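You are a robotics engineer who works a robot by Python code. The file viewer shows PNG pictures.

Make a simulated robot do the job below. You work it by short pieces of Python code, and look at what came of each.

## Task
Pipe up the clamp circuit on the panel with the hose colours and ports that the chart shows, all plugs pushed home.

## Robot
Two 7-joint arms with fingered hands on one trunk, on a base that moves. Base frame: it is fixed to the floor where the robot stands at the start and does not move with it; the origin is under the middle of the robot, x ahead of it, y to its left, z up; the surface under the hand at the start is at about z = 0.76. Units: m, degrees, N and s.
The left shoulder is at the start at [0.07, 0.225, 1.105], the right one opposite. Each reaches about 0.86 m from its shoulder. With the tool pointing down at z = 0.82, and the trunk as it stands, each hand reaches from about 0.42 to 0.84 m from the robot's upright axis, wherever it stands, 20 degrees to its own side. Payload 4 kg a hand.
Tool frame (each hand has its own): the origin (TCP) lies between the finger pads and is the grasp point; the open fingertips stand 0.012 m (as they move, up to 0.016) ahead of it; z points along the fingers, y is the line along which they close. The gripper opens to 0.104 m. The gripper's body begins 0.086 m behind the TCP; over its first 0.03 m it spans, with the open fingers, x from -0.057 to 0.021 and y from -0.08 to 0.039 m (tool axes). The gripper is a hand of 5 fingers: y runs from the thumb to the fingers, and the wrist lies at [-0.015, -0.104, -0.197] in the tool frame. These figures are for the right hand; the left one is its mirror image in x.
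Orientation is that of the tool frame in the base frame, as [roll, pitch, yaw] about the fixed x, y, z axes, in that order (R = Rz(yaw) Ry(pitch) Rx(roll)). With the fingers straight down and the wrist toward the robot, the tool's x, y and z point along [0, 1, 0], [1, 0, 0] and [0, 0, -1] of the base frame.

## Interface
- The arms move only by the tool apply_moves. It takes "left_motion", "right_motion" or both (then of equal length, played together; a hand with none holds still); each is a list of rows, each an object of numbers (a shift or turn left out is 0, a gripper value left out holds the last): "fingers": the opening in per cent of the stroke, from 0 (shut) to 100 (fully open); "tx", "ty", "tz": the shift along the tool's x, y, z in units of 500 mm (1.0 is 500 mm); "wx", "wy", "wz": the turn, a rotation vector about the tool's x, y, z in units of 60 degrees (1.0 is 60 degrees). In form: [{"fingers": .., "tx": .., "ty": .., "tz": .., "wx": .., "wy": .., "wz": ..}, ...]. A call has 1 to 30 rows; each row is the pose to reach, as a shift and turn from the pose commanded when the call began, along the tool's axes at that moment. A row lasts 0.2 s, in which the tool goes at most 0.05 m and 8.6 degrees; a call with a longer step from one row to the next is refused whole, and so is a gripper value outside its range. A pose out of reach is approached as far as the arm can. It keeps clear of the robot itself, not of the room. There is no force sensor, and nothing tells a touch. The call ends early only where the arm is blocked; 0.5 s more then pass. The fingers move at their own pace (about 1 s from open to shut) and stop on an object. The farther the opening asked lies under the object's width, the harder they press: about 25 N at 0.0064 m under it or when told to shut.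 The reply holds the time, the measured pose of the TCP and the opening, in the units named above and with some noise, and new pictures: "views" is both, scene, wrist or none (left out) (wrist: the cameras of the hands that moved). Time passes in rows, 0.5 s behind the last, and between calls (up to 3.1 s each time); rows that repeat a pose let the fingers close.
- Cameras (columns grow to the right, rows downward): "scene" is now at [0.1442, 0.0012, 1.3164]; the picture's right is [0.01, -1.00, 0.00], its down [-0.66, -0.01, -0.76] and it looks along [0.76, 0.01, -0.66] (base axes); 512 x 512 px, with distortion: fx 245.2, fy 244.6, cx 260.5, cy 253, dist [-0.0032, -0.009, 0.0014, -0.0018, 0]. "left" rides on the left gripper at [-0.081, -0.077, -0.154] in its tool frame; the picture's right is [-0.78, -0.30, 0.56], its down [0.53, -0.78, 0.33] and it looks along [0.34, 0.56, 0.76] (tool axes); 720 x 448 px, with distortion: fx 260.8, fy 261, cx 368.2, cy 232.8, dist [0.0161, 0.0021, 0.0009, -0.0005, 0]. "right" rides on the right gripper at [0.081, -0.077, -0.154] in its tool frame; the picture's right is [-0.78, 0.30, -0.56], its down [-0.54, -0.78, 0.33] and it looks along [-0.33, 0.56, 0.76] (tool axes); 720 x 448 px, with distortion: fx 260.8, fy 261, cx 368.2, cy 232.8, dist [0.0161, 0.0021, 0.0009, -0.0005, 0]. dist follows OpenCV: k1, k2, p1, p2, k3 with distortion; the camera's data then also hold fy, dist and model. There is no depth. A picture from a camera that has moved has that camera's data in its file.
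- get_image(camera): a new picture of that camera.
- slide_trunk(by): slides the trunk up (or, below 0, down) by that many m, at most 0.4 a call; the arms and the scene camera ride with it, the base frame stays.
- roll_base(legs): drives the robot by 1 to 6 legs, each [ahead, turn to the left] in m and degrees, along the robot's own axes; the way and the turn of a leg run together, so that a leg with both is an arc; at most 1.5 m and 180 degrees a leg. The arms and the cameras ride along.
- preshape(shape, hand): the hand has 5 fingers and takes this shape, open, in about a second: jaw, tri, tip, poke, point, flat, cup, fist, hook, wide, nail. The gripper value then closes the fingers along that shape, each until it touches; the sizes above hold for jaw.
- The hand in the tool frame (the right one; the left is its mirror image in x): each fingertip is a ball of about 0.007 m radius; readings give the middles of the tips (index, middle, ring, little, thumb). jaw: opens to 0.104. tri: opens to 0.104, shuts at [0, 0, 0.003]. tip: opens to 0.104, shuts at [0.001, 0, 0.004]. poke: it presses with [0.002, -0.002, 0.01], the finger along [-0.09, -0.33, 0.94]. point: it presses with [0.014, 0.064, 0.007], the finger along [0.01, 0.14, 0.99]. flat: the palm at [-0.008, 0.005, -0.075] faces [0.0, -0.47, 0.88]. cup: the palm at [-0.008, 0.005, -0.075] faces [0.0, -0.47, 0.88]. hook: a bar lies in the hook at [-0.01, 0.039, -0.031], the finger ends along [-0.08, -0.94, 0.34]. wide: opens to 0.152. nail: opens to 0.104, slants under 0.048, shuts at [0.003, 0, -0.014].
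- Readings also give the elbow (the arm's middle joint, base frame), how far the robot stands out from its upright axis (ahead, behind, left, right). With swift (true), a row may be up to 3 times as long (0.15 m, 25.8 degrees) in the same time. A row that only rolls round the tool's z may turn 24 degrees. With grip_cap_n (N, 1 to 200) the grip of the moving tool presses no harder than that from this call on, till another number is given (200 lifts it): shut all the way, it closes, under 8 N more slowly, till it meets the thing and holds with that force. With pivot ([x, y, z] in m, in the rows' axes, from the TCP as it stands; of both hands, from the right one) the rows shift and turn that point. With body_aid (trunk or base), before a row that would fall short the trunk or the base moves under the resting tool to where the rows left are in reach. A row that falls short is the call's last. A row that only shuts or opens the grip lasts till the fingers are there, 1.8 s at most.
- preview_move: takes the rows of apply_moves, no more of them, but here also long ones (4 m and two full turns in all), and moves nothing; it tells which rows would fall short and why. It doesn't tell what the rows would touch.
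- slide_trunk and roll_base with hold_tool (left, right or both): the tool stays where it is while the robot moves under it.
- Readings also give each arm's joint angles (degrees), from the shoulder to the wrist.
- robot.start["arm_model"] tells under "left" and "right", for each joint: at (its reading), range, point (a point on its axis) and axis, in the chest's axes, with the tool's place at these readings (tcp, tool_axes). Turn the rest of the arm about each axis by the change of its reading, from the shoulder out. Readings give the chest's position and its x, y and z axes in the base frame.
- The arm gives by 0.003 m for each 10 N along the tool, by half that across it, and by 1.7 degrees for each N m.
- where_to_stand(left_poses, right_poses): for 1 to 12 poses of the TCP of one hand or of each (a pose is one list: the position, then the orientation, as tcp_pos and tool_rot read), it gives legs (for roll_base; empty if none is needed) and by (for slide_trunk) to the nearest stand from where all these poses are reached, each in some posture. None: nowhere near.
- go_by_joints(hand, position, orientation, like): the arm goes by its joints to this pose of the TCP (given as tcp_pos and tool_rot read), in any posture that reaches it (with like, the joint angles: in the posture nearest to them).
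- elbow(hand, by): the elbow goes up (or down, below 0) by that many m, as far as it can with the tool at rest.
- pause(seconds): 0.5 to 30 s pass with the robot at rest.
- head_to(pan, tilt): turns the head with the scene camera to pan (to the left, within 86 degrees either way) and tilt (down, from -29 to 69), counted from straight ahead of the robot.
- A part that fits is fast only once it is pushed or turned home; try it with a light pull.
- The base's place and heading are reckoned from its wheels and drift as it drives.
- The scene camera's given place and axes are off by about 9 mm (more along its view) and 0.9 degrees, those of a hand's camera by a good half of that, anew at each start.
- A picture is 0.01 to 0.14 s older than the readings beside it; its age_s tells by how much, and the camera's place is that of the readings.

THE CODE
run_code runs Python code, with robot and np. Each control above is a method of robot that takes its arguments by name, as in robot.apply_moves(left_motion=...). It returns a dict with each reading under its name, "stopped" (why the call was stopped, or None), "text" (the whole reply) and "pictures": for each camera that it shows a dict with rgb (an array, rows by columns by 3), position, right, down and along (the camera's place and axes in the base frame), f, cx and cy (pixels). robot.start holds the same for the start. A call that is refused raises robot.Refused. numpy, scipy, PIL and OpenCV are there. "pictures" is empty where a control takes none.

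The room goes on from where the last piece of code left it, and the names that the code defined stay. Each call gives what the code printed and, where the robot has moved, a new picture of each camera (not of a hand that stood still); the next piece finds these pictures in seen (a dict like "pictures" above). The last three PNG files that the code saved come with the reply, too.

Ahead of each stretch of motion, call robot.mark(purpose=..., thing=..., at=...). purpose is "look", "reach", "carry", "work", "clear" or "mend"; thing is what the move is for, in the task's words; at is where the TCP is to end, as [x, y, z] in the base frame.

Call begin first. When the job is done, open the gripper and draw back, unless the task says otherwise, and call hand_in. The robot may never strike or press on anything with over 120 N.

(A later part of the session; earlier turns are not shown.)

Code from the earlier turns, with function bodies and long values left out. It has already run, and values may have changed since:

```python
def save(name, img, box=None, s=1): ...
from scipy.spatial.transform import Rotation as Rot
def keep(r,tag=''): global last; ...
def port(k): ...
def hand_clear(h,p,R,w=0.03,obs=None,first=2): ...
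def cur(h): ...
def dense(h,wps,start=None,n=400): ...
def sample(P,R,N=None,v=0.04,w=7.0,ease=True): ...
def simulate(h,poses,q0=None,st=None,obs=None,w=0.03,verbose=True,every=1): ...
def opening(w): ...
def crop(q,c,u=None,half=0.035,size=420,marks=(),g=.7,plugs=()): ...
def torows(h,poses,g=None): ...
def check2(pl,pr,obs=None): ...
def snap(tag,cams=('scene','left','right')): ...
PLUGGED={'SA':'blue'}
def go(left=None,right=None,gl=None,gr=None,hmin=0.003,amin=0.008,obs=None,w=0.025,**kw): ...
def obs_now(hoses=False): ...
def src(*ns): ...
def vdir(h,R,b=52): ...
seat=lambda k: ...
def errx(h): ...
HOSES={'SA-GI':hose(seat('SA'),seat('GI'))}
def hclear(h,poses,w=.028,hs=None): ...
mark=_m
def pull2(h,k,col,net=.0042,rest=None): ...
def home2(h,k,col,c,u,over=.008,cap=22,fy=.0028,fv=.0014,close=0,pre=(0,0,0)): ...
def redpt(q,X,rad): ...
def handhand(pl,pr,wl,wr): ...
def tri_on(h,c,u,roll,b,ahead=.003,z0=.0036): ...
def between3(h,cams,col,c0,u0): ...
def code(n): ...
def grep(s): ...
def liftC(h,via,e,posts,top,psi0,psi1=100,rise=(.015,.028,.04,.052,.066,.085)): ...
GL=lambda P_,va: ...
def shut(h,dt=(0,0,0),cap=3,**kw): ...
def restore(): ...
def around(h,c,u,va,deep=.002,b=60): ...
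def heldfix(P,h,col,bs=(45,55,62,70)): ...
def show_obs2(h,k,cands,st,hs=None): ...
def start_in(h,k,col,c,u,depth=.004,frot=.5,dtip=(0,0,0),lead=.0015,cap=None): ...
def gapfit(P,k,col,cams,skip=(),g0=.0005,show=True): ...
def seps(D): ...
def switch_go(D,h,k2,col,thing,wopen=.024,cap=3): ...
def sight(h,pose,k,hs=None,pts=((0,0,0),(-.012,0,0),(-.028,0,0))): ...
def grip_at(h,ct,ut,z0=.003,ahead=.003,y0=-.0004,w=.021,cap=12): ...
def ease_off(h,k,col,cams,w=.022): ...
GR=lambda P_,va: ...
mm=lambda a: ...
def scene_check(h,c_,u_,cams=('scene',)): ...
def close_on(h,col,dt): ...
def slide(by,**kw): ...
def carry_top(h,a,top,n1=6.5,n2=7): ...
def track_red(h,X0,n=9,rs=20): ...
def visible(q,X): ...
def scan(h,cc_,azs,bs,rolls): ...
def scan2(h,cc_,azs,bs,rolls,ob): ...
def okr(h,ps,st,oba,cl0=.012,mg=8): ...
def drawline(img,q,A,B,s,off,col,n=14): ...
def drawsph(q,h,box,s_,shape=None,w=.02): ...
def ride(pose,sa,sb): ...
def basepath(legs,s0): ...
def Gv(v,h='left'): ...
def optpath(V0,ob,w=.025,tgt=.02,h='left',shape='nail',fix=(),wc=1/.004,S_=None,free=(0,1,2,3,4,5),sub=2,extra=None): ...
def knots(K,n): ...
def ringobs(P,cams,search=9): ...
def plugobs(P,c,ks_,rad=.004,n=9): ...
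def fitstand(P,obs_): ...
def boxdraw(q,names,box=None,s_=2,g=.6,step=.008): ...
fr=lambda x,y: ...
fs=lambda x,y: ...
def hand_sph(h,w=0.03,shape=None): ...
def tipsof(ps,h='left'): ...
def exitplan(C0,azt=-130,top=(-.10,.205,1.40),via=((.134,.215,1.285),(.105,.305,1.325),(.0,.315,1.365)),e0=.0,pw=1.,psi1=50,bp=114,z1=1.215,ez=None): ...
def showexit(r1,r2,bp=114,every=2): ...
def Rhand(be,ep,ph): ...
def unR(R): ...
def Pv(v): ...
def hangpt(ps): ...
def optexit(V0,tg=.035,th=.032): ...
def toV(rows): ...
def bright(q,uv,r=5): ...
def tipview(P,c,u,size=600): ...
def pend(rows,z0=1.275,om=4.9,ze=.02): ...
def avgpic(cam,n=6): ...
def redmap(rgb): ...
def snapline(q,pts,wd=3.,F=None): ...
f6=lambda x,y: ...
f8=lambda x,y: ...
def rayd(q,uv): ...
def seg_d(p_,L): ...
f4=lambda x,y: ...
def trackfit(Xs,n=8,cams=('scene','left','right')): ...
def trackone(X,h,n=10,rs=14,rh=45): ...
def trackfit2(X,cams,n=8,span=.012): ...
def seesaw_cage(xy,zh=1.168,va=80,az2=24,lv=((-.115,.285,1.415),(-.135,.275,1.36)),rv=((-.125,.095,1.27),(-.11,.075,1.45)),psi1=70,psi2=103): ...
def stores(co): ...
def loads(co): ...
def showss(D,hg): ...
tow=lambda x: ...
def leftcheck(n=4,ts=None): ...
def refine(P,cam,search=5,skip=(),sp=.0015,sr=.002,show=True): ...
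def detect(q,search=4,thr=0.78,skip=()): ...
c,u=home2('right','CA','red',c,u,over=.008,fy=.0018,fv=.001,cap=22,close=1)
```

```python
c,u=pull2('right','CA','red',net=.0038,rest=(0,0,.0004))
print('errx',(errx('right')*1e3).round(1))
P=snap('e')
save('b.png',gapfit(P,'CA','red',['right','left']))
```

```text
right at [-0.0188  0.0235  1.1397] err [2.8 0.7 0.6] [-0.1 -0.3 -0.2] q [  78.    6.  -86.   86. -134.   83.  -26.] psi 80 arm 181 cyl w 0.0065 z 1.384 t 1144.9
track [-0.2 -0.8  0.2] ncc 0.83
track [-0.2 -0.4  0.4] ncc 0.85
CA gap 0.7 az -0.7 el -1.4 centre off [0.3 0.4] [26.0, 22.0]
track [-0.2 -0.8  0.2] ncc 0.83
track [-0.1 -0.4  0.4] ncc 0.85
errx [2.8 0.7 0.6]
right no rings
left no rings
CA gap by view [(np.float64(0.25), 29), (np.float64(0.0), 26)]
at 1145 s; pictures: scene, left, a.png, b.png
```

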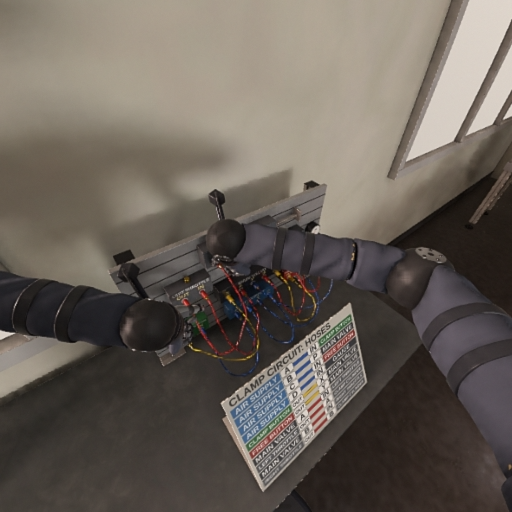

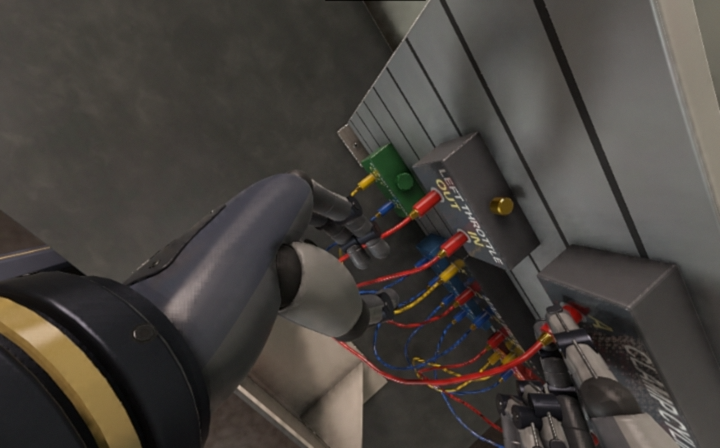

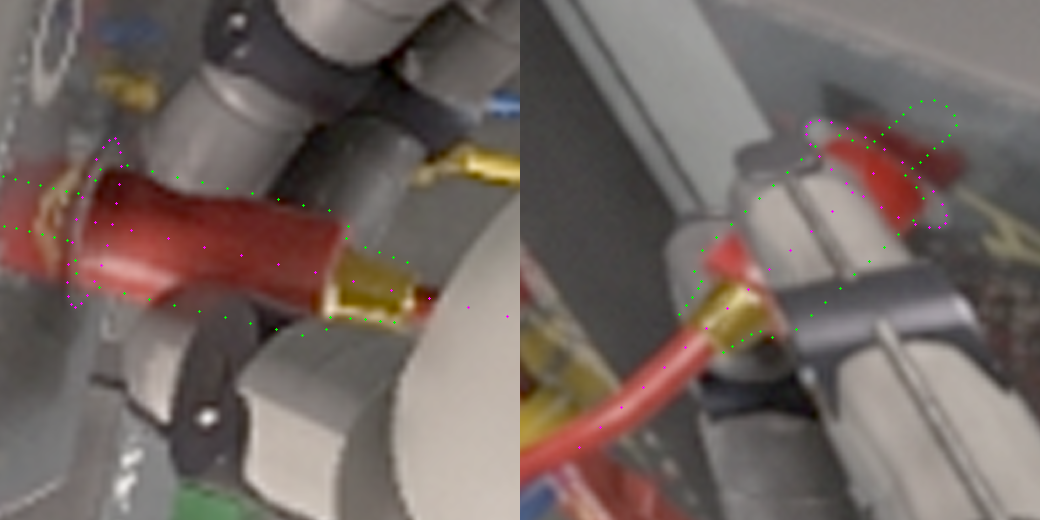

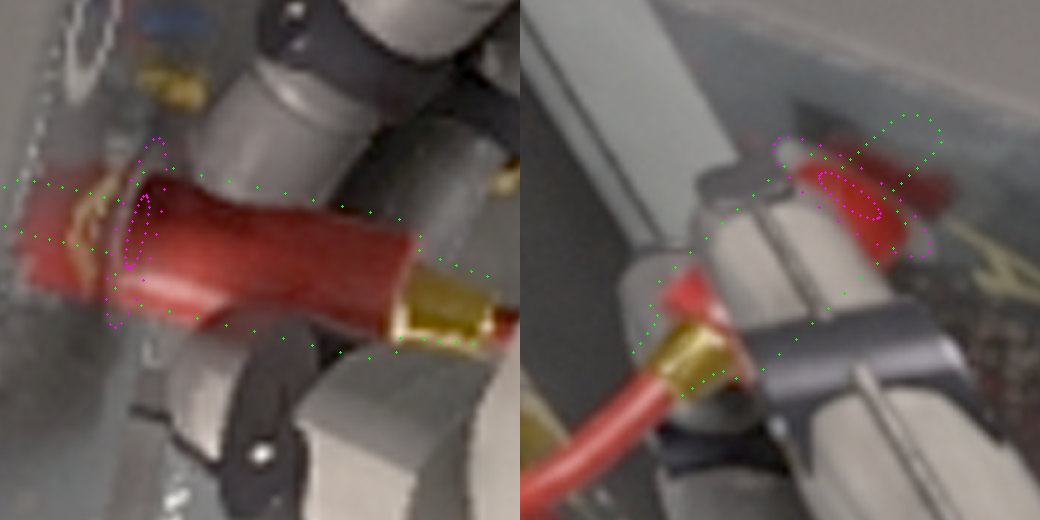

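```python
PLUGGED['CA']='red'
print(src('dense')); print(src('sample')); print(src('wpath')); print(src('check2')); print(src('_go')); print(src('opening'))
print(list(HOSES.keys()), len(PLUGGED))
```

```text
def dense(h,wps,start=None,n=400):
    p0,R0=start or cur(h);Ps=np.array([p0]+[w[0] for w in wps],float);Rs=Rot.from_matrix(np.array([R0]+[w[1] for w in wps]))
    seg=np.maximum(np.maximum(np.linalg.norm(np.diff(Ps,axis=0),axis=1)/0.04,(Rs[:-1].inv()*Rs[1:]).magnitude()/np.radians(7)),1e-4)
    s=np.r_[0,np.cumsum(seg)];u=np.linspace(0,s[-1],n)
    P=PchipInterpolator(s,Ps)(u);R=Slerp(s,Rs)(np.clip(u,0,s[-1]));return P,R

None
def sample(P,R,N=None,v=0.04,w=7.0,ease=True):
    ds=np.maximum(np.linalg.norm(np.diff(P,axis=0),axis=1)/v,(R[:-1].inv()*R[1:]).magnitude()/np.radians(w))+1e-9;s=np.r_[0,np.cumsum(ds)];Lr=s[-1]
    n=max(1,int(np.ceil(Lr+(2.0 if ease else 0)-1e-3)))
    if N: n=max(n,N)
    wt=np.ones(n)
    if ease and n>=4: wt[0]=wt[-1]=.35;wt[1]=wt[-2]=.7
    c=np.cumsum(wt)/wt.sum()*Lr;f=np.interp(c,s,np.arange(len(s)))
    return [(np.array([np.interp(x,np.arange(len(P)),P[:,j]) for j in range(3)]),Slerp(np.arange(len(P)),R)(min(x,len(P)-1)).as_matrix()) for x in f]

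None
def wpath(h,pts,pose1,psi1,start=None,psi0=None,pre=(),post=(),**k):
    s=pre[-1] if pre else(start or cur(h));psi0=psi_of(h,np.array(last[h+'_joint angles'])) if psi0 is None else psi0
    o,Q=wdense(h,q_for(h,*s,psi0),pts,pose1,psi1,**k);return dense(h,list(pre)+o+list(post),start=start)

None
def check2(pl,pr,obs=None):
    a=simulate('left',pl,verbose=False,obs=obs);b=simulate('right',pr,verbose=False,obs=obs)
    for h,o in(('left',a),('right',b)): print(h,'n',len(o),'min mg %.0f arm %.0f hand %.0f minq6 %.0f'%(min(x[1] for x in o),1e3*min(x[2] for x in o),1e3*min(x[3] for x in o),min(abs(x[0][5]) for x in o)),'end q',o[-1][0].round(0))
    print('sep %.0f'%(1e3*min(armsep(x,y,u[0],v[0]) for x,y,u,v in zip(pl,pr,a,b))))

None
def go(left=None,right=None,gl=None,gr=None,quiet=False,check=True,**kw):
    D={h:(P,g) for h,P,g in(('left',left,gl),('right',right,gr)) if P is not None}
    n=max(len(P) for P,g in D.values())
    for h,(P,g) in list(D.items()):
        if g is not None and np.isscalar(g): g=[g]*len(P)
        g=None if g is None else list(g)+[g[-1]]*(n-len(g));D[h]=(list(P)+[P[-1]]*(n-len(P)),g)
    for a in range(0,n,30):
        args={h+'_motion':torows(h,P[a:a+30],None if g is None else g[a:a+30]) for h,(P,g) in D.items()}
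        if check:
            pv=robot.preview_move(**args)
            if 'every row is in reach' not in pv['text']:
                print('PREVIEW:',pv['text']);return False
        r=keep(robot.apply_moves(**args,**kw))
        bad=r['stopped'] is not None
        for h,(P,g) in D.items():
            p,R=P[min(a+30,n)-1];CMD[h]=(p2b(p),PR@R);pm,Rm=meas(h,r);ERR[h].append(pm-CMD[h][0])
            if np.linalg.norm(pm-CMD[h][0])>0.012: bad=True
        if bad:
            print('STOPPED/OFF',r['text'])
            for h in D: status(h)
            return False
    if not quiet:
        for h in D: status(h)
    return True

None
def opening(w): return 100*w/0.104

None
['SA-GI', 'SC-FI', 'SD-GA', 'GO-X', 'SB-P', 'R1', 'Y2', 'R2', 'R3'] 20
at 1145 s; pictures: none, as the robot has not moved
```

```python
h='right';p,R=cur(h);n0=p+errx(h)*.6;v=vdir(h,R,54)
print(v.round(2))
w1=n0+.03*v+np.array([-.014,0,0])
w2=w1+np.array([-.03,-.02,.04])
endr=np.array([-.17,-.08,1.27])
Pd,Rd=dense(h,[(w1,R),(w2,R),(endr,R)],start=(n0,R))
pr=[(n0,R)]*3+sample(Pd,Rd,v=.03)
pl0,RL=cur('left')
for endl in ([-.12,.25,1.22],[-.13,.22,1.2],[-.11,.22,1.21]):
    Pd,Rd=dense('left',[(pl0+np.array([-.004,.03,.035]),RL),(np.array(endl),RL)])
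    pl=sample(Pd,Rd,N=len(pr)-1,v=.03);pl=[(pl0,RL)]+pl
    print(len(pl),len(pr))
    try:
        check2(pl,pr)
    except Exception as e: print('err',e)
    print(hclear('left',pl),hclear('right',pr))
o=simulate('right',pr,w=.022)
print([hand_clear('right',a,b,.022,obs_now())[:2] for a,b in pr[:8]])
```

```text
[-0.01 -0.43  0.9 ]
13 13
left n 13 min mg 23 arm 131 hand 70 minq6 79 end q [ 126.   71. -124.  157. -115.   81.   33.]
right n 13 min mg 21 arm 182 hand 8 minq6 83 end q [  87.   37.  -74.  117. -117.   94.  -31.]
sep 91
[70, 76, 87, 103, 119, 135, 151, 168, 184, 200, 216, 228, 233] [94, 94, 94, 102, 112, 113, 117, 123, 129, 136, 143, 150, 153]
13 13
left n 13 min mg 27 arm 123 hand 70 minq6 79 end q [ 109.   62. -112.  155. -121.   85.   41.]
right n 13 min mg 21 arm 182 hand 8 minq6 83 end q [  87.   37.  -74.  117. -117.   94.  -31.]
sep 91
[70, 75, 84, 97, 110, 123, 136, 149, 162, 174, 187, 196, 200] [94, 94, 94, 102, 112, 113, 117, 123, 129, 136, 143, 150, 153]
13 13
left n 13 min mg 27 arm 140 hand 70 minq6 79 end q [ 114.   65. -114.  152. -118.   82.   35.]
right n 13 min mg 21 arm 182 hand 8 minq6 83 end q [  87.   37.  -74.  117. -117.   94.  -31.]
sep 91
[70, 75, 84, 97, 110, 123, 136, 150, 163, 176, 189, 199, 203] [94, 94, 94, 102, 112, 113, 117, 123, 129, 136, 143, 150, 153]
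0 [-0.017  0.024  1.14 ] q [  78.    6.  -86.   86. -133.   83.  -26.] psi 80 mg 29 arm 182 hand 8 cyl step 0
1 [-0.017  0.024  1.14 ] q [  78.    6.  -86.   86. -133.   83.  -26.] psi 80 mg 29 arm 182 hand 8 cyl step 0
2 [-0.017  0.024  1.14 ] q [  78.    6.  -86.   86. -133.   83.  -26.] psi 80 mg 29 arm 182 hand 8 cyl step 0
3 [-0.021  0.02   1.148] q [  79.    7.  -85.   87. -133.   84.  -26.] psi 80 mg 30 arm 190 hand 12 cyl step 1
4 [-0.03   0.012  1.165] q [  80.    9.  -84.   90. -131.   85.  -27.] psi 80 mg 30 arm 207 hand 21 cyl step 3
5 [-0.045  0.002  1.187] q [  81.   12.  -82.   94. -129.   87.  -27.] psi 80 mg 28 arm 232 hand 37 cyl step 4
6 [-0.062 -0.009  1.207] q [  83.   16.  -81.   98. -127.   89.  -27.] psi 80 mg 26 arm 254 hand 61 cyl step 4
7 [-0.081 -0.022  1.224] q [  84.   20.  -79.  102. -125.   91.  -28.] psi 80 mg 24 arm 254 hand 84 cyl step 4
8 [-0.102 -0.035  1.239] q [  85.   24.  -78.  106. -123.   92.  -28.] psi 80 mg 23 arm 251 hand 109 cyl step 4
9 [-0.123 -0.049  1.252] q [  86.   28.  -76.  110. -121.   93.  -29.] psi 80 mg 22 arm 249 hand 134 cyl step 4
10 [-0.146 -0.064  1.262] q [  87.   32.  -75.  114. -119.   94.  -30.] psi 80 mg 21 arm 245 hand 158 cyl step 5
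11 [-0.162 -0.075  1.268] q [  87.   36.  -74.  116. -117.   94.  -31.] psi 80 mg 21 arm 243 hand 175 cyl step 3
12 [-0.17 -0.08  1.27] q [  87.   37.  -74.  117. -117.   94.  -31.] psi 80 mg 21 arm 241 hand 184 cyl step 2
[(np.float64(0.0019652600205739947), 'pCA'), (np.float64(0.0019652600205739947), 'pCA'), (np.float64(0.0019652600205739947), 'pCA'), (np.float64(0.0029421727599383647), 'pCA'), (np.float64(0.011370581461062203), 'pCA'), (np.float64(0.03473402377680675), 'pCA'), (np.float64(0.06069888856692554), 'cyl'), (np.float64(0.08437861887433978), 'cyl')]
at 1145 s; pictures: none, as the robot has not moved
```

```python
mark('clear','last red plug at clamp cylinder A',endr)
ok=go(left=pl,right=pr,gr=[opening(.022)]*6+[opening(x) for x in (.028,.036,.044,.052,.06,.06,.06)],gl=[opening(.024)]*4+[opening(x) for x in (.03,.036,.042,.048,.054,.06,.06,.06,.06)],hmin=-.004,w=.022,grip_cap_n=200)
print(ok)
P=snap('e')
save('b.png',gapfit(P,'CA','red',['right','left']))
```

```text
PREVIEW: left hand would fall short: row 8, 9, 10, 11, 12, 13 (row 8: joint 4 at its end (1 is at the shoulder); short by 0.015 m and 0.0 degrees; the last pose is in reach with the trunk moved by -0.15 m; with body_aid the robot looks for a place from which the rows are in reach)
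left fingertips at the last pose, as now bent (base frame): [[0.658, 0.178, 1.198], [0.643, 0.182, 1.191], [0.614, 0.222, 1.234], [0.603, 0.23, 1.234], [0.633, 0.162, 1.222]]
right fingertips at the last pose, as now bent (base frame): [[0.509, -0.109, 1.267], [0.498, -0.101, 1.259], [0.444, -0.092, 1.307], [0.433, -0.086, 1.305], [0.509, -0.088, 1.273]]
False
right no rings
left no rings
CA gap by view [(np.float64(0.0), 29), (np.float64(0.0), 27)]
at 1145 s; pictures: scene, b.png
```

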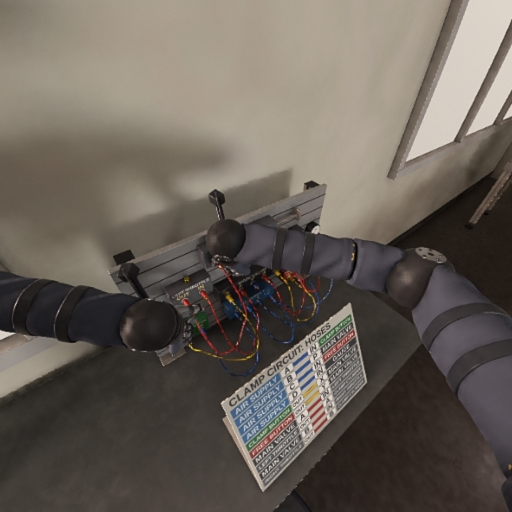

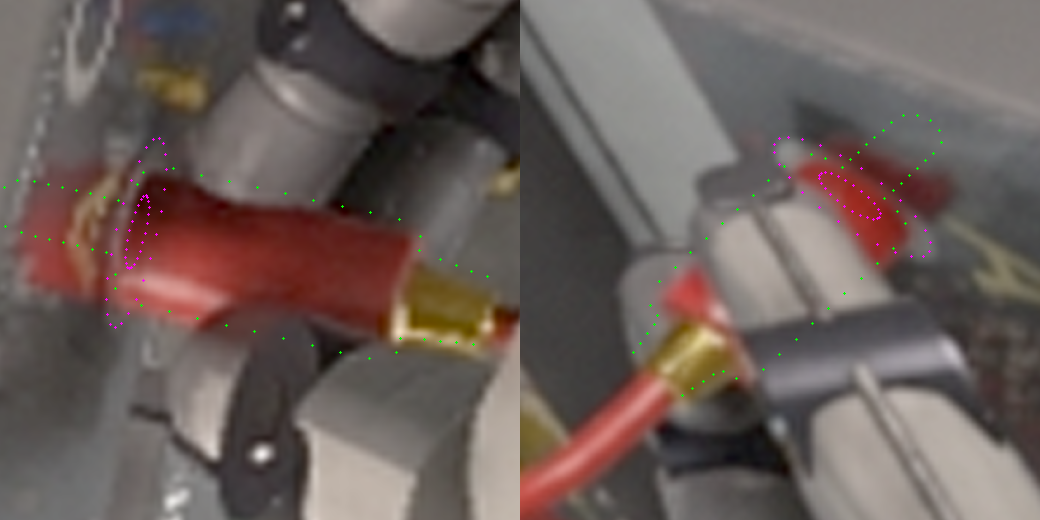

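```python
print(np.array(last['left_joint angles']).round(0))
print([ (j['range']) for j in robot.start['arm_model']['left']['joints']] if 'joints' in robot.start['arm_model']['left'] else robot.start['arm_model']['left'].keys())
cands={}
for name,endl,rz in (('a',[-.095,.16,1.17],0),('b',[-.09,.15,1.2],0),('c',[-.12,.14,1.21],0),('d',[-.14,.16,1.21],-12),('e',[-.14,.16,1.21],12),('f',[-.11,.19,1.2],-15),('g',[-.11,.19,1.2],15)):
    R1=Rot.from_euler('z',rz,degrees=True).as_matrix()@RL
    Pd,Rd=dense('left',[(np.array(endl),R1)])
    pl=sample(Pd,Rd,N=len(pr)-1,v=.03);pl=[(pl0,RL)]+pl
    pv=robot.preview_move(left_motion=torows('left',pl,None))
    o=simulate('left',pl,verbose=False)
    cands[name]=pl
    print(name,pv['text'].split('\n')[0][:150], None if o is None else o[-1][0].round(0), hclear('left',pl)[-1])
```

```text
[  90.   47. -113.  134. -137.   79.   43.]
dict_keys(['at', 'range', 'point', 'axis', 'slides', 'tcp', 'tool_axes'])
a every row is in reach [  99.   53. -110.  142. -126.   82.   39.] 132
b every row is in reach [ 104.   52. -107.  140. -119.   82.   37.] 150
c every row is in reach [ 104.   47. -104.  142. -116.   86.   43.] 160
d left hand would fall short: row 9, 10, 11, 12, 13 (row 9: joint 4 at its end (1 is at the shoulder); short by 0.006 m and 1.0 degrees; the last pose i [ 107.   55. -107.  148. -117.   79.   31.] 173
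e left hand would fall short: row 12, 13 (row 12: joint 4 at its end (1 is at the shoulder); short by 0.009 m and 1.0 degrees; the last pose is in reach [ 102.   40. -101.  145. -112.   96.   62.] 174
f left hand would fall short: row 9, 10, 11, 12, 13 (row 9: joint 4 at its end (1 is at the shoulder); short by 0.006 m and 1.0 degrees; the last pose i [ 112.   67. -116.  148. -119.   71.   17.] 175
g left hand would fall short: row 11, 12, 13 (row 11: joint 4 at its end (1 is at the shoulder); short by 0.012 m and 1.0 degrees; the last pose is in r [ 103.   49. -105.  146. -116.   94.   58.] 176
at 1145 s; pictures: scene
```

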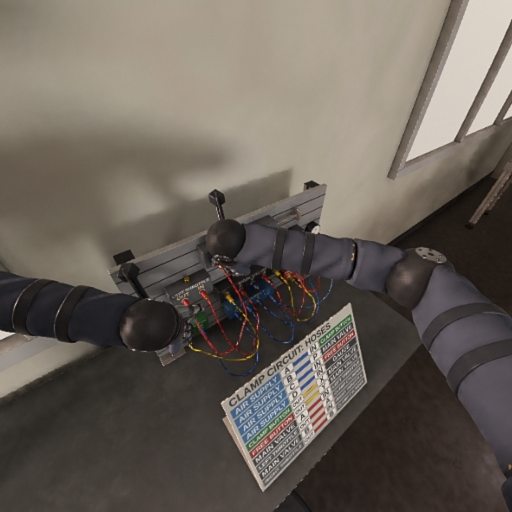

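```python
pl=cands['c']
mark('clear','last red plug at clamp cylinder A',endr)
ok=go(left=pl,right=pr,gr=[opening(.022)]*6+[opening(x) for x in (.028,.036,.044,.052,.06,.06,.06)],gl=[opening(.024)]*4+[opening(x) for x in (.03,.036,.042,.048,.054,.06,.06,.06,.06)],hmin=-.004,w=.022,grip_cap_n=200)
print(ok)
P=snap('e')
save('b.png',gapfit(P,'CA','red',['right','left']))
```

```text
left at [-0.12  0.14  1.21] err [ 0.6 -0.4  0.7] [-0.  -0.1  0.3] q [ 103.   47. -102.  142. -116.   87.   42.] psi 99 arm 162 sill w 0.0591 z 1.383 t 1148.0
right at [-0.17 -0.08  1.27] err [-0.   0.6  0.9] [ 0.1  0.1 -0.1] q [  87.   37.  -74.  117. -116.   94.  -31.] psi 80 arm 371 chart w 0.0576 z 1.383 t 1148.0
True
right no rings
left no rings
CA gap by view [(np.float64(-0.75), 64), (np.float64(0.25), 60)]
at 1148 s; pictures: scene, right, left, b.png
```

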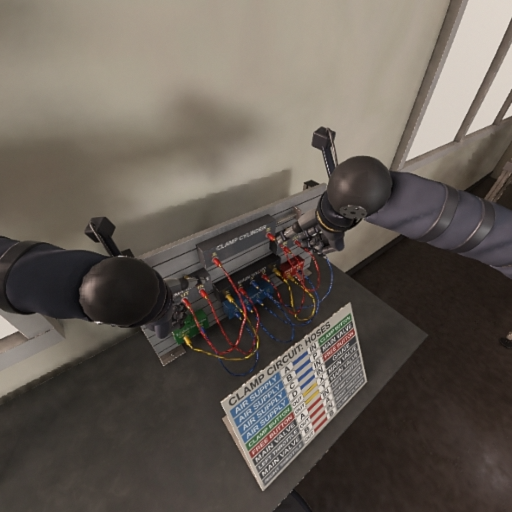

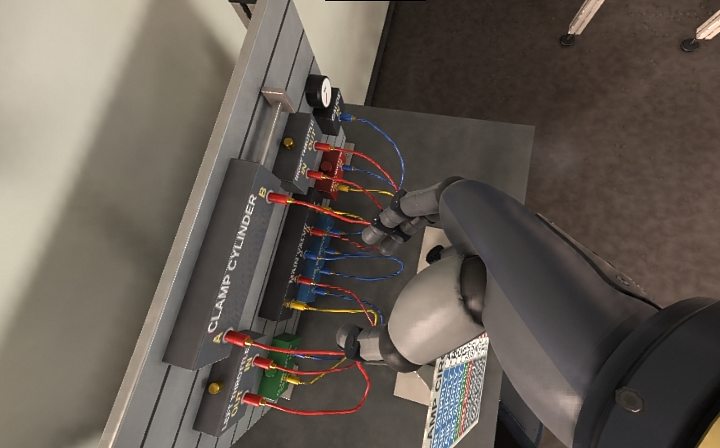

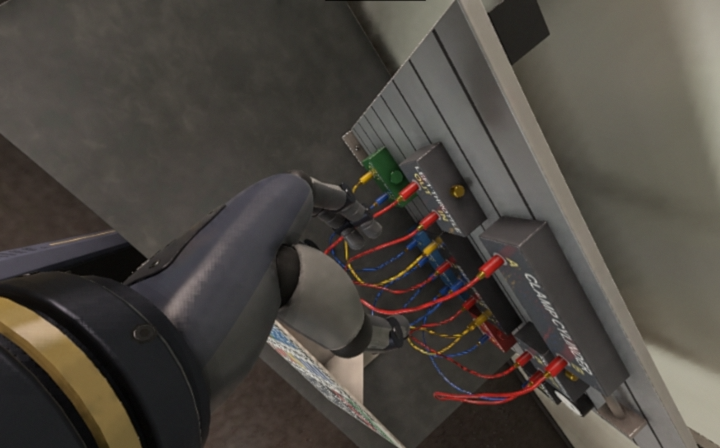

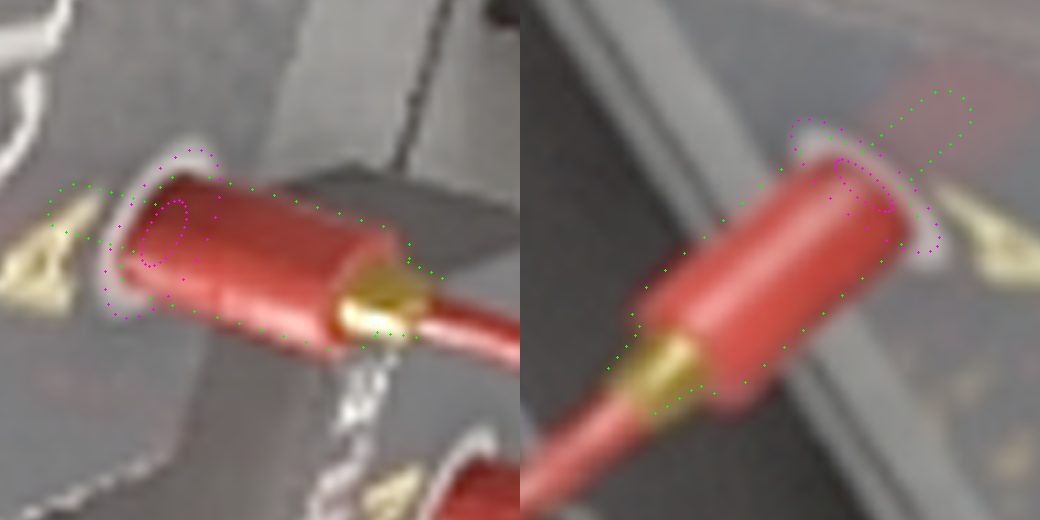

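```python
from PIL import Image
import cv2
def avg(cam,n=8):
    ims=[]
    for i in range(n):
        r=robot.get_image(camera=cam);ims.append(r['pictures'][cam]['rgb'].astype(np.float32))
    return np.mean(ims,0)
A={c:avg(c) for c in('right','left','scene')}
def enl(im,x0,x1,y0,y1,s,g=.7):
    a=im[y0:y1,x0:x1];a=255*(a/255)**g
    return cv2.resize(a,None,fx=s,fy=s,interpolation=cv2.INTER_LANCZOS4).clip(0,255).astype(np.uint8)
Image.fromarray(np.rot90(enl(A['right'],190,420,70,440,4.2),-1).copy()).save('a.png')
Image.fromarray(enl(A['left'],320,610,130,430,4)).save('b.png')
Image.fromarray(enl(A['scene'],140,380,200,500,4.4)).save('c.png')
```

```text
at 1148 s; pictures: a.png, b.png, c.png
```

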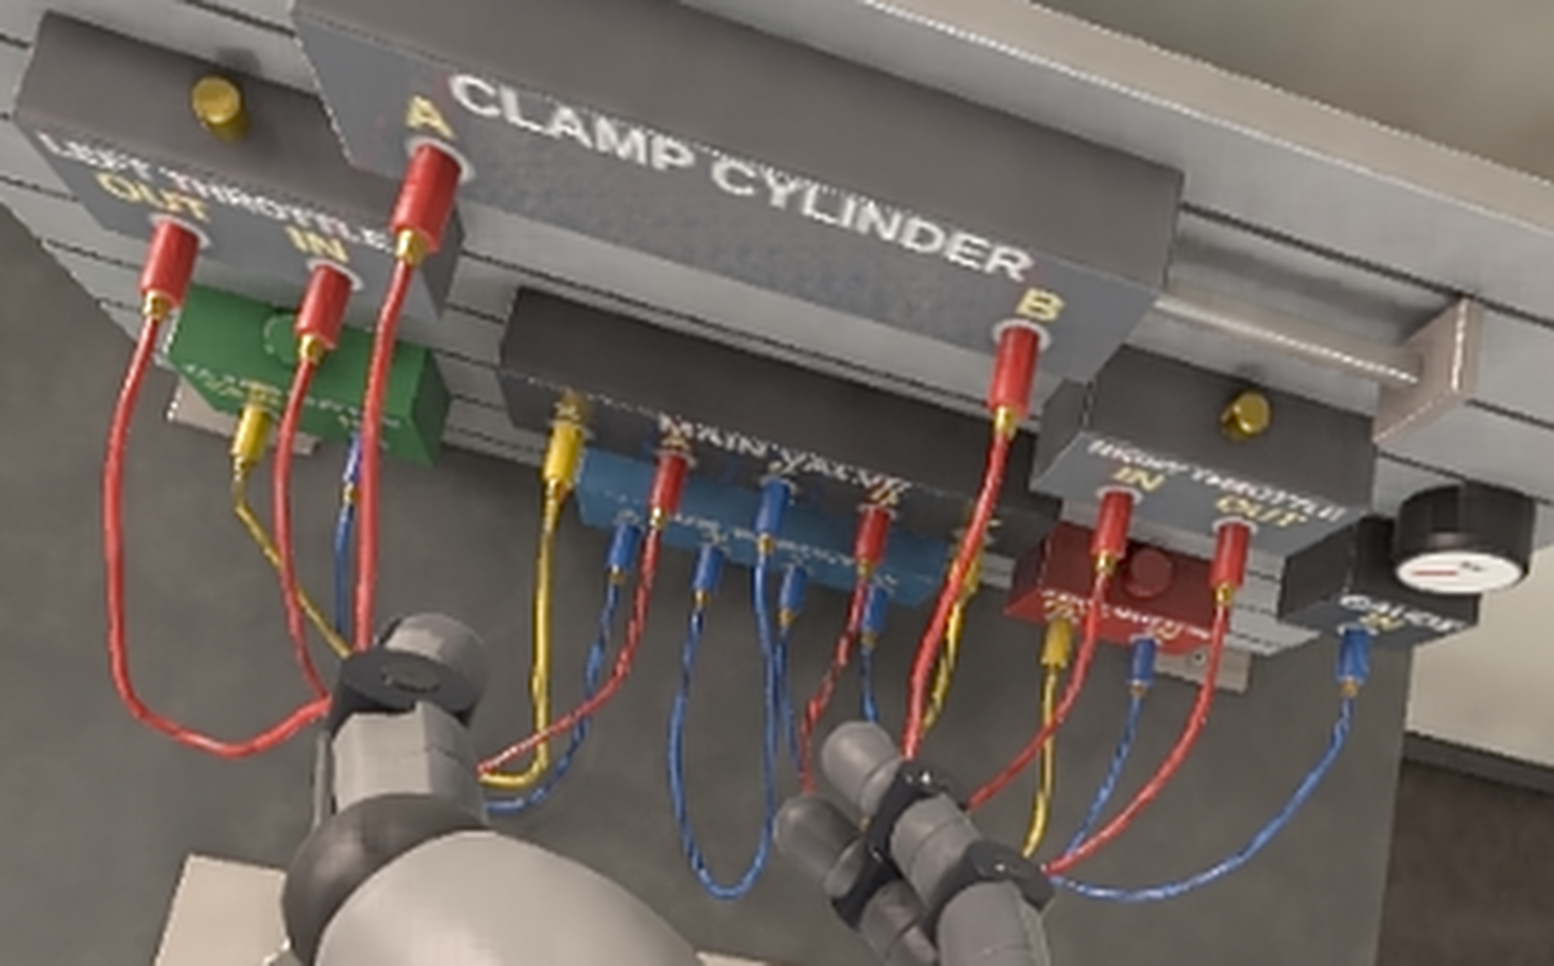

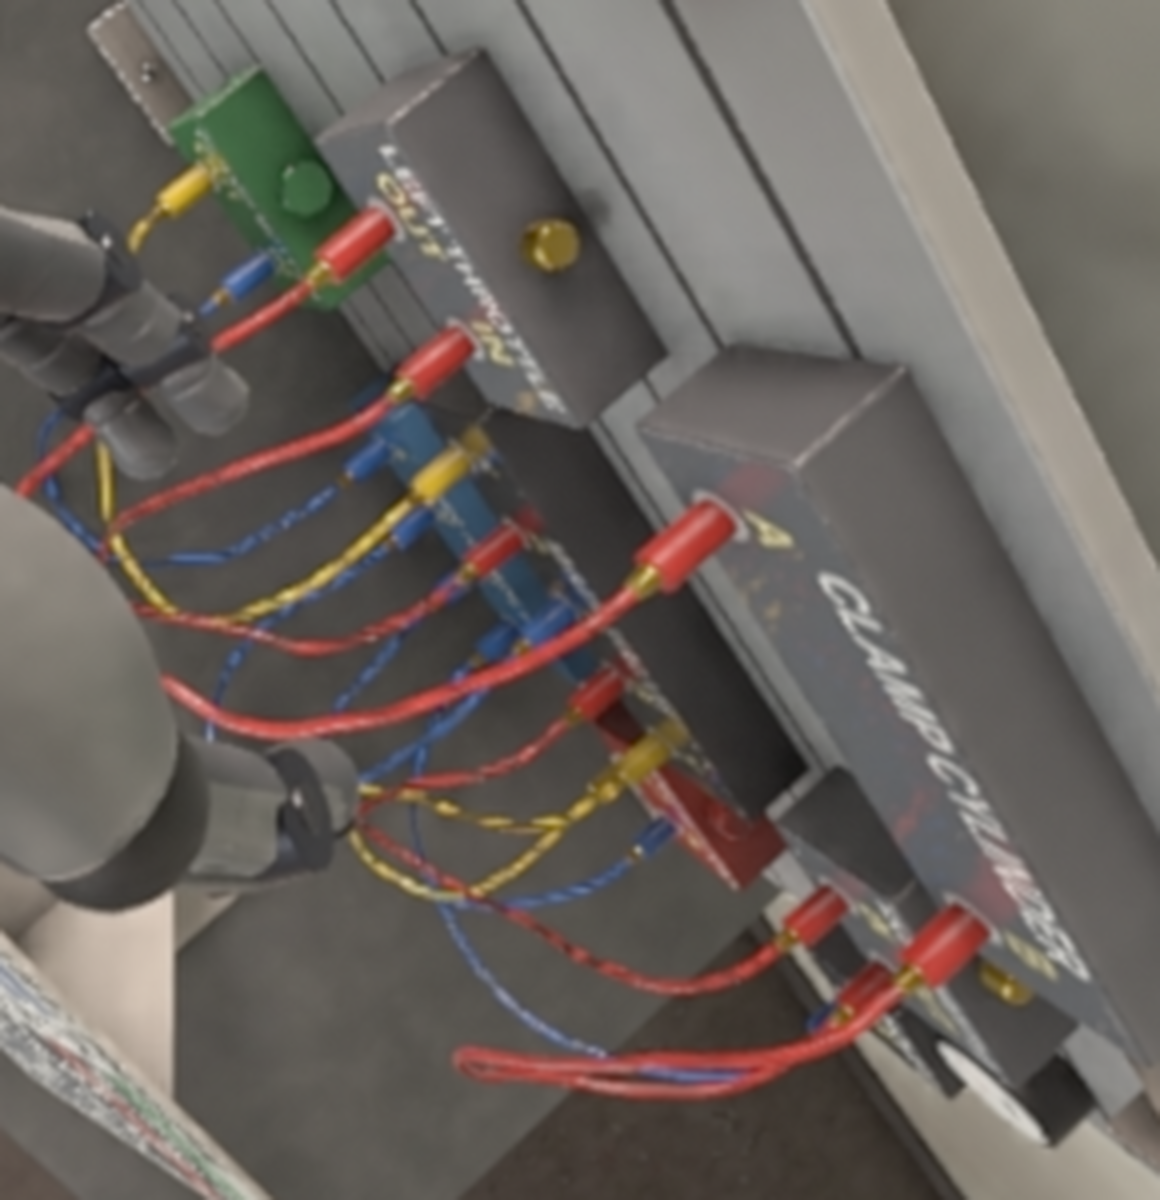

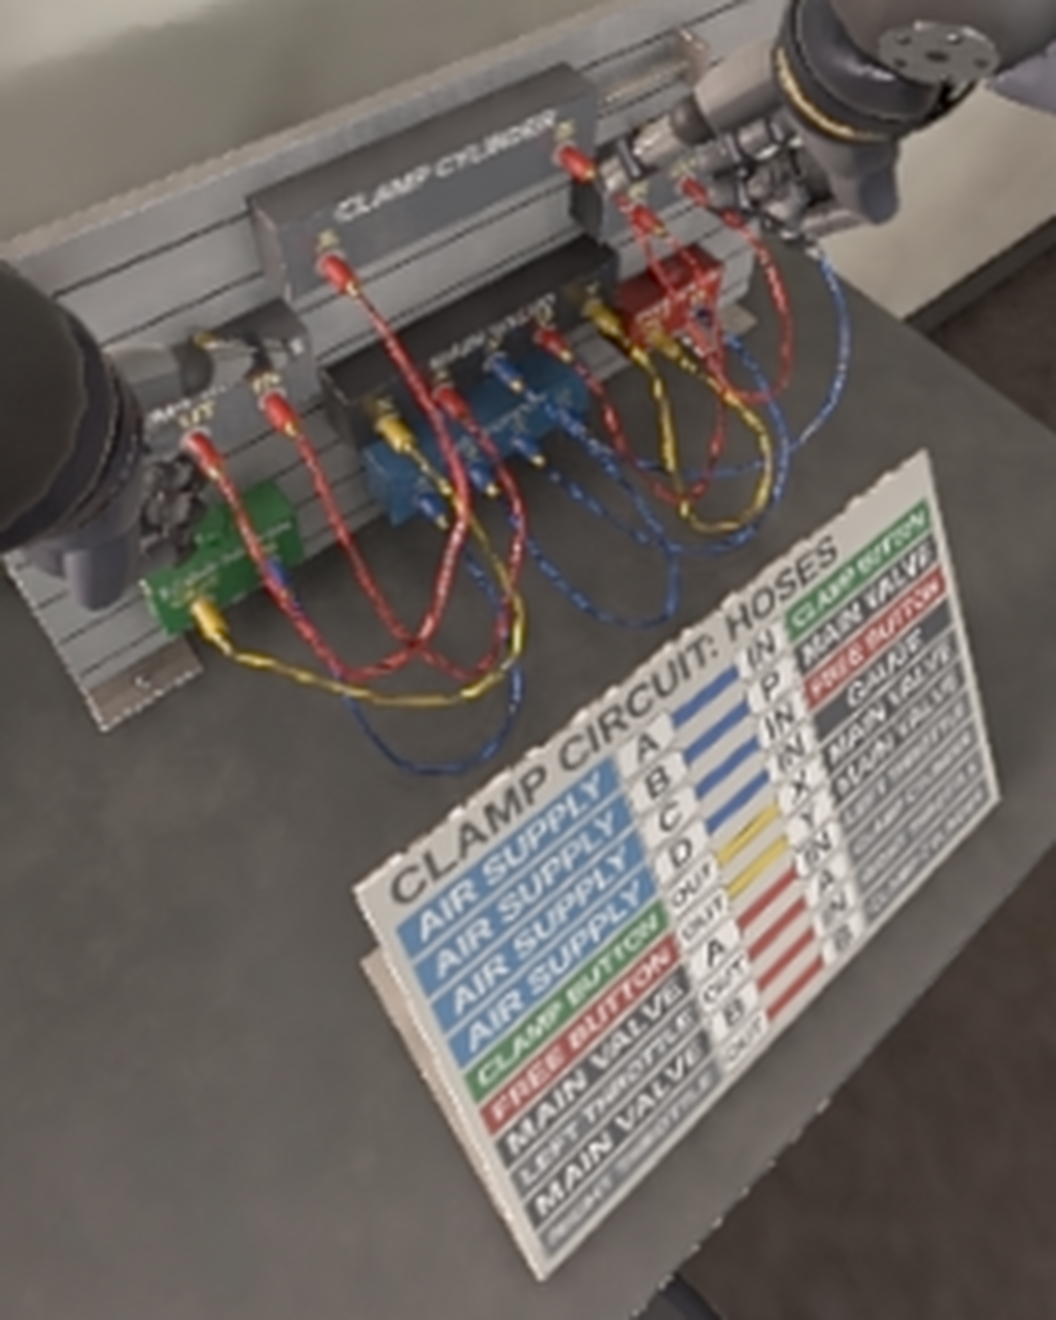

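```python
P=snap('e')
import copy
for cam,fn in(('right','a.png'),('left','b.png')):
    q=copy.copy(P[cam]) if isinstance(P,dict) else None
    q=dict(q);q['rgb']=A[cam].astype(np.uint8)
    tiles=[]
    for k,col in PLUGGED.items():
        K=port(k)
        try:
            t=crop(q,K-[.012,0,0],half=.027,size=300,g=.6,marks=[],plugs=[seat(k)]).copy()
        except Exception as e:
            t=np.zeros((300,300,3),np.uint8)
        cv2.putText(t,k+' '+col,(5,20),cv2.FONT_HERSHEY_SIMPLEX,.6,(255,255,255),2);tiles.append(t)
    Image.fromarray(np.vstack([np.hstack(tiles[i*5:i*5+5]) for i in range(4)])).save(fn)
```

```text
at 1148 s; pictures: a.png, b.png
```

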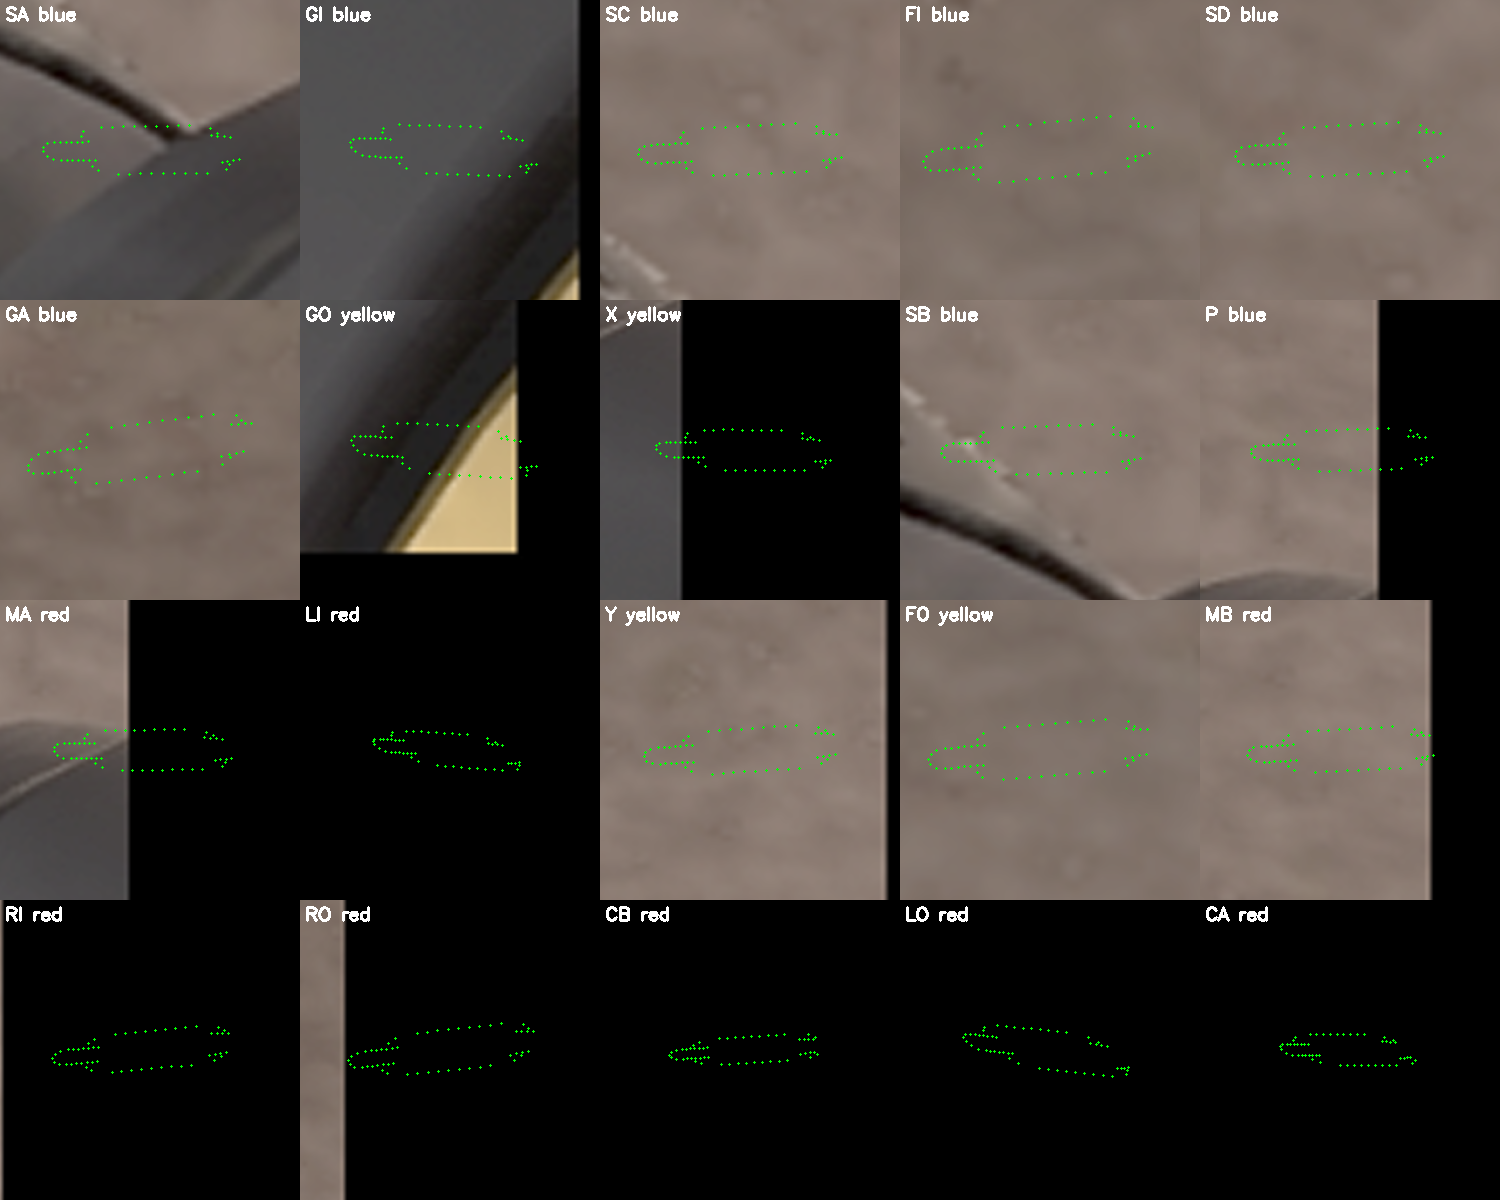

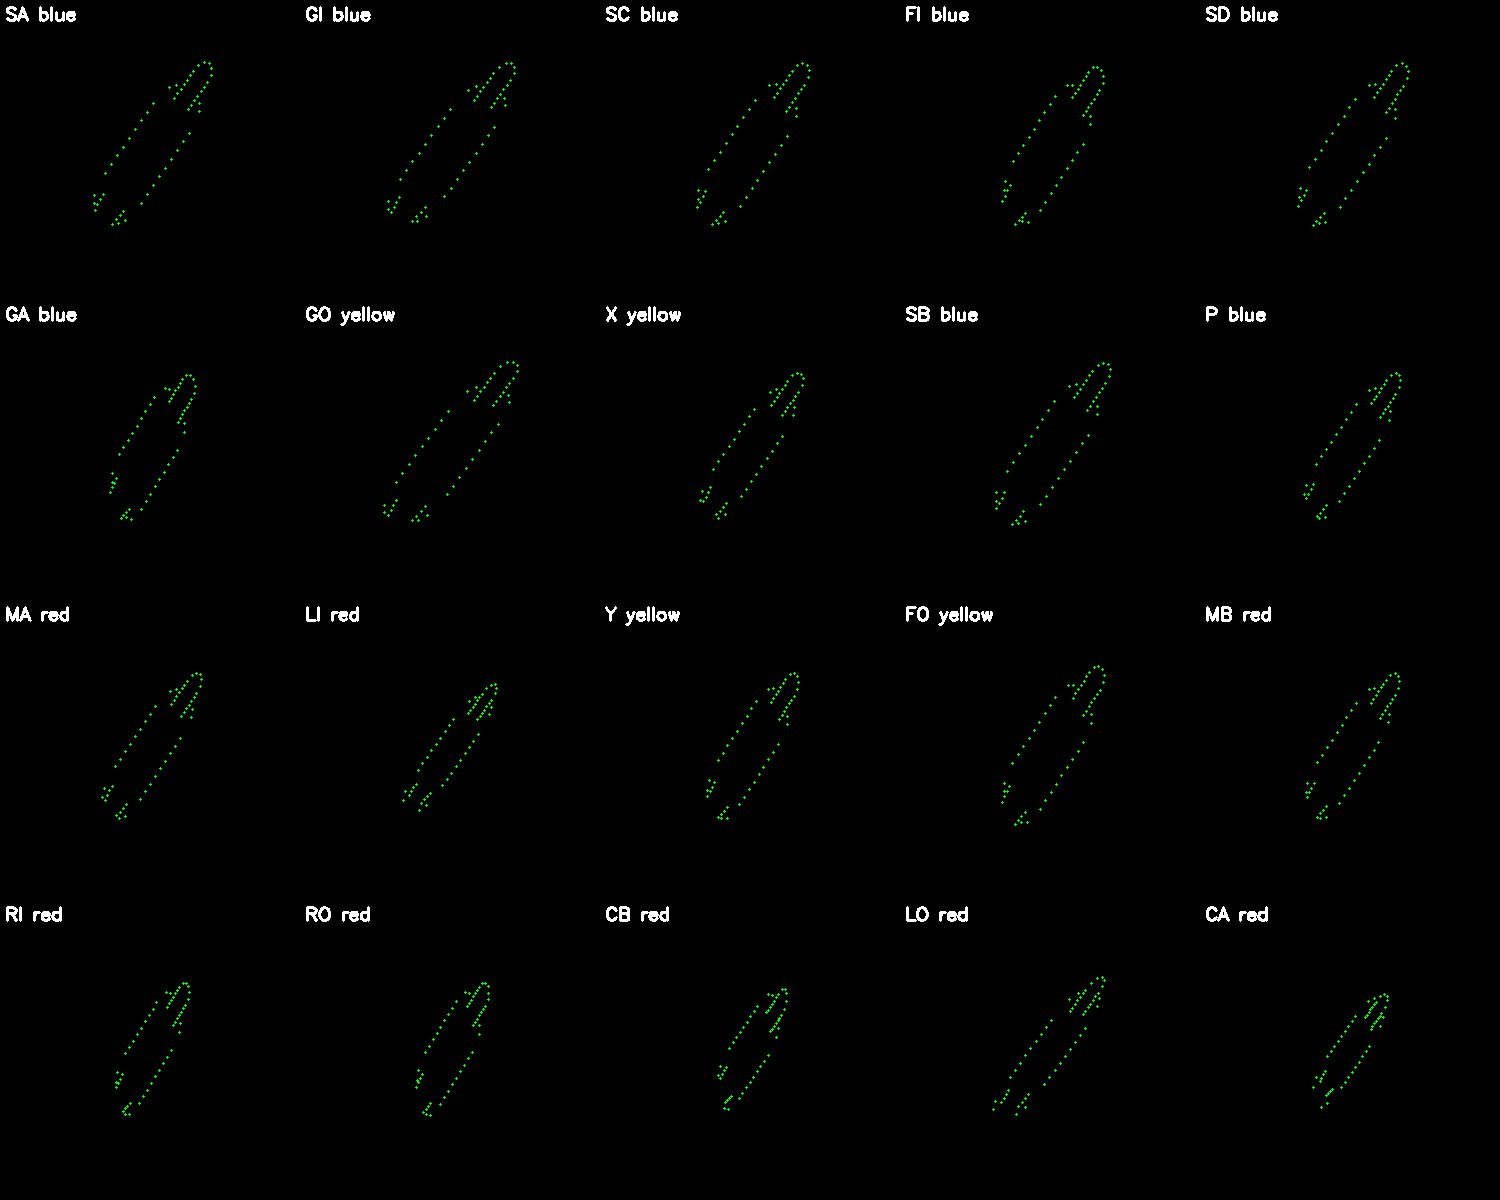

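```python
for cam,fn in(('right','a.png'),('left','b.png')):
    q=dict(refine(P,cam,skip=tuple(PLUGGED),show=False));q['rgb']=A[cam].astype(np.uint8)
    tiles=[]
    for k,col in PLUGGED.items():
        K=port(k)
        t=crop(q,K-[.012,0,0],half=.03,size=300,g=.6,marks=[],plugs=[seat(k)]).copy()
        cv2.putText(t,k+' '+col,(5,20),cv2.FONT_HERSHEY_SIMPLEX,.6,(255,255,255),2);tiles.append(t)
    Image.fromarray(np.vstack([np.hstack(tiles[i*5:i*5+5]) for i in range(4)])).save(fn)
```

```text
right no rings
left no rings
at 1148 s; pictures: a.png, b.png
```

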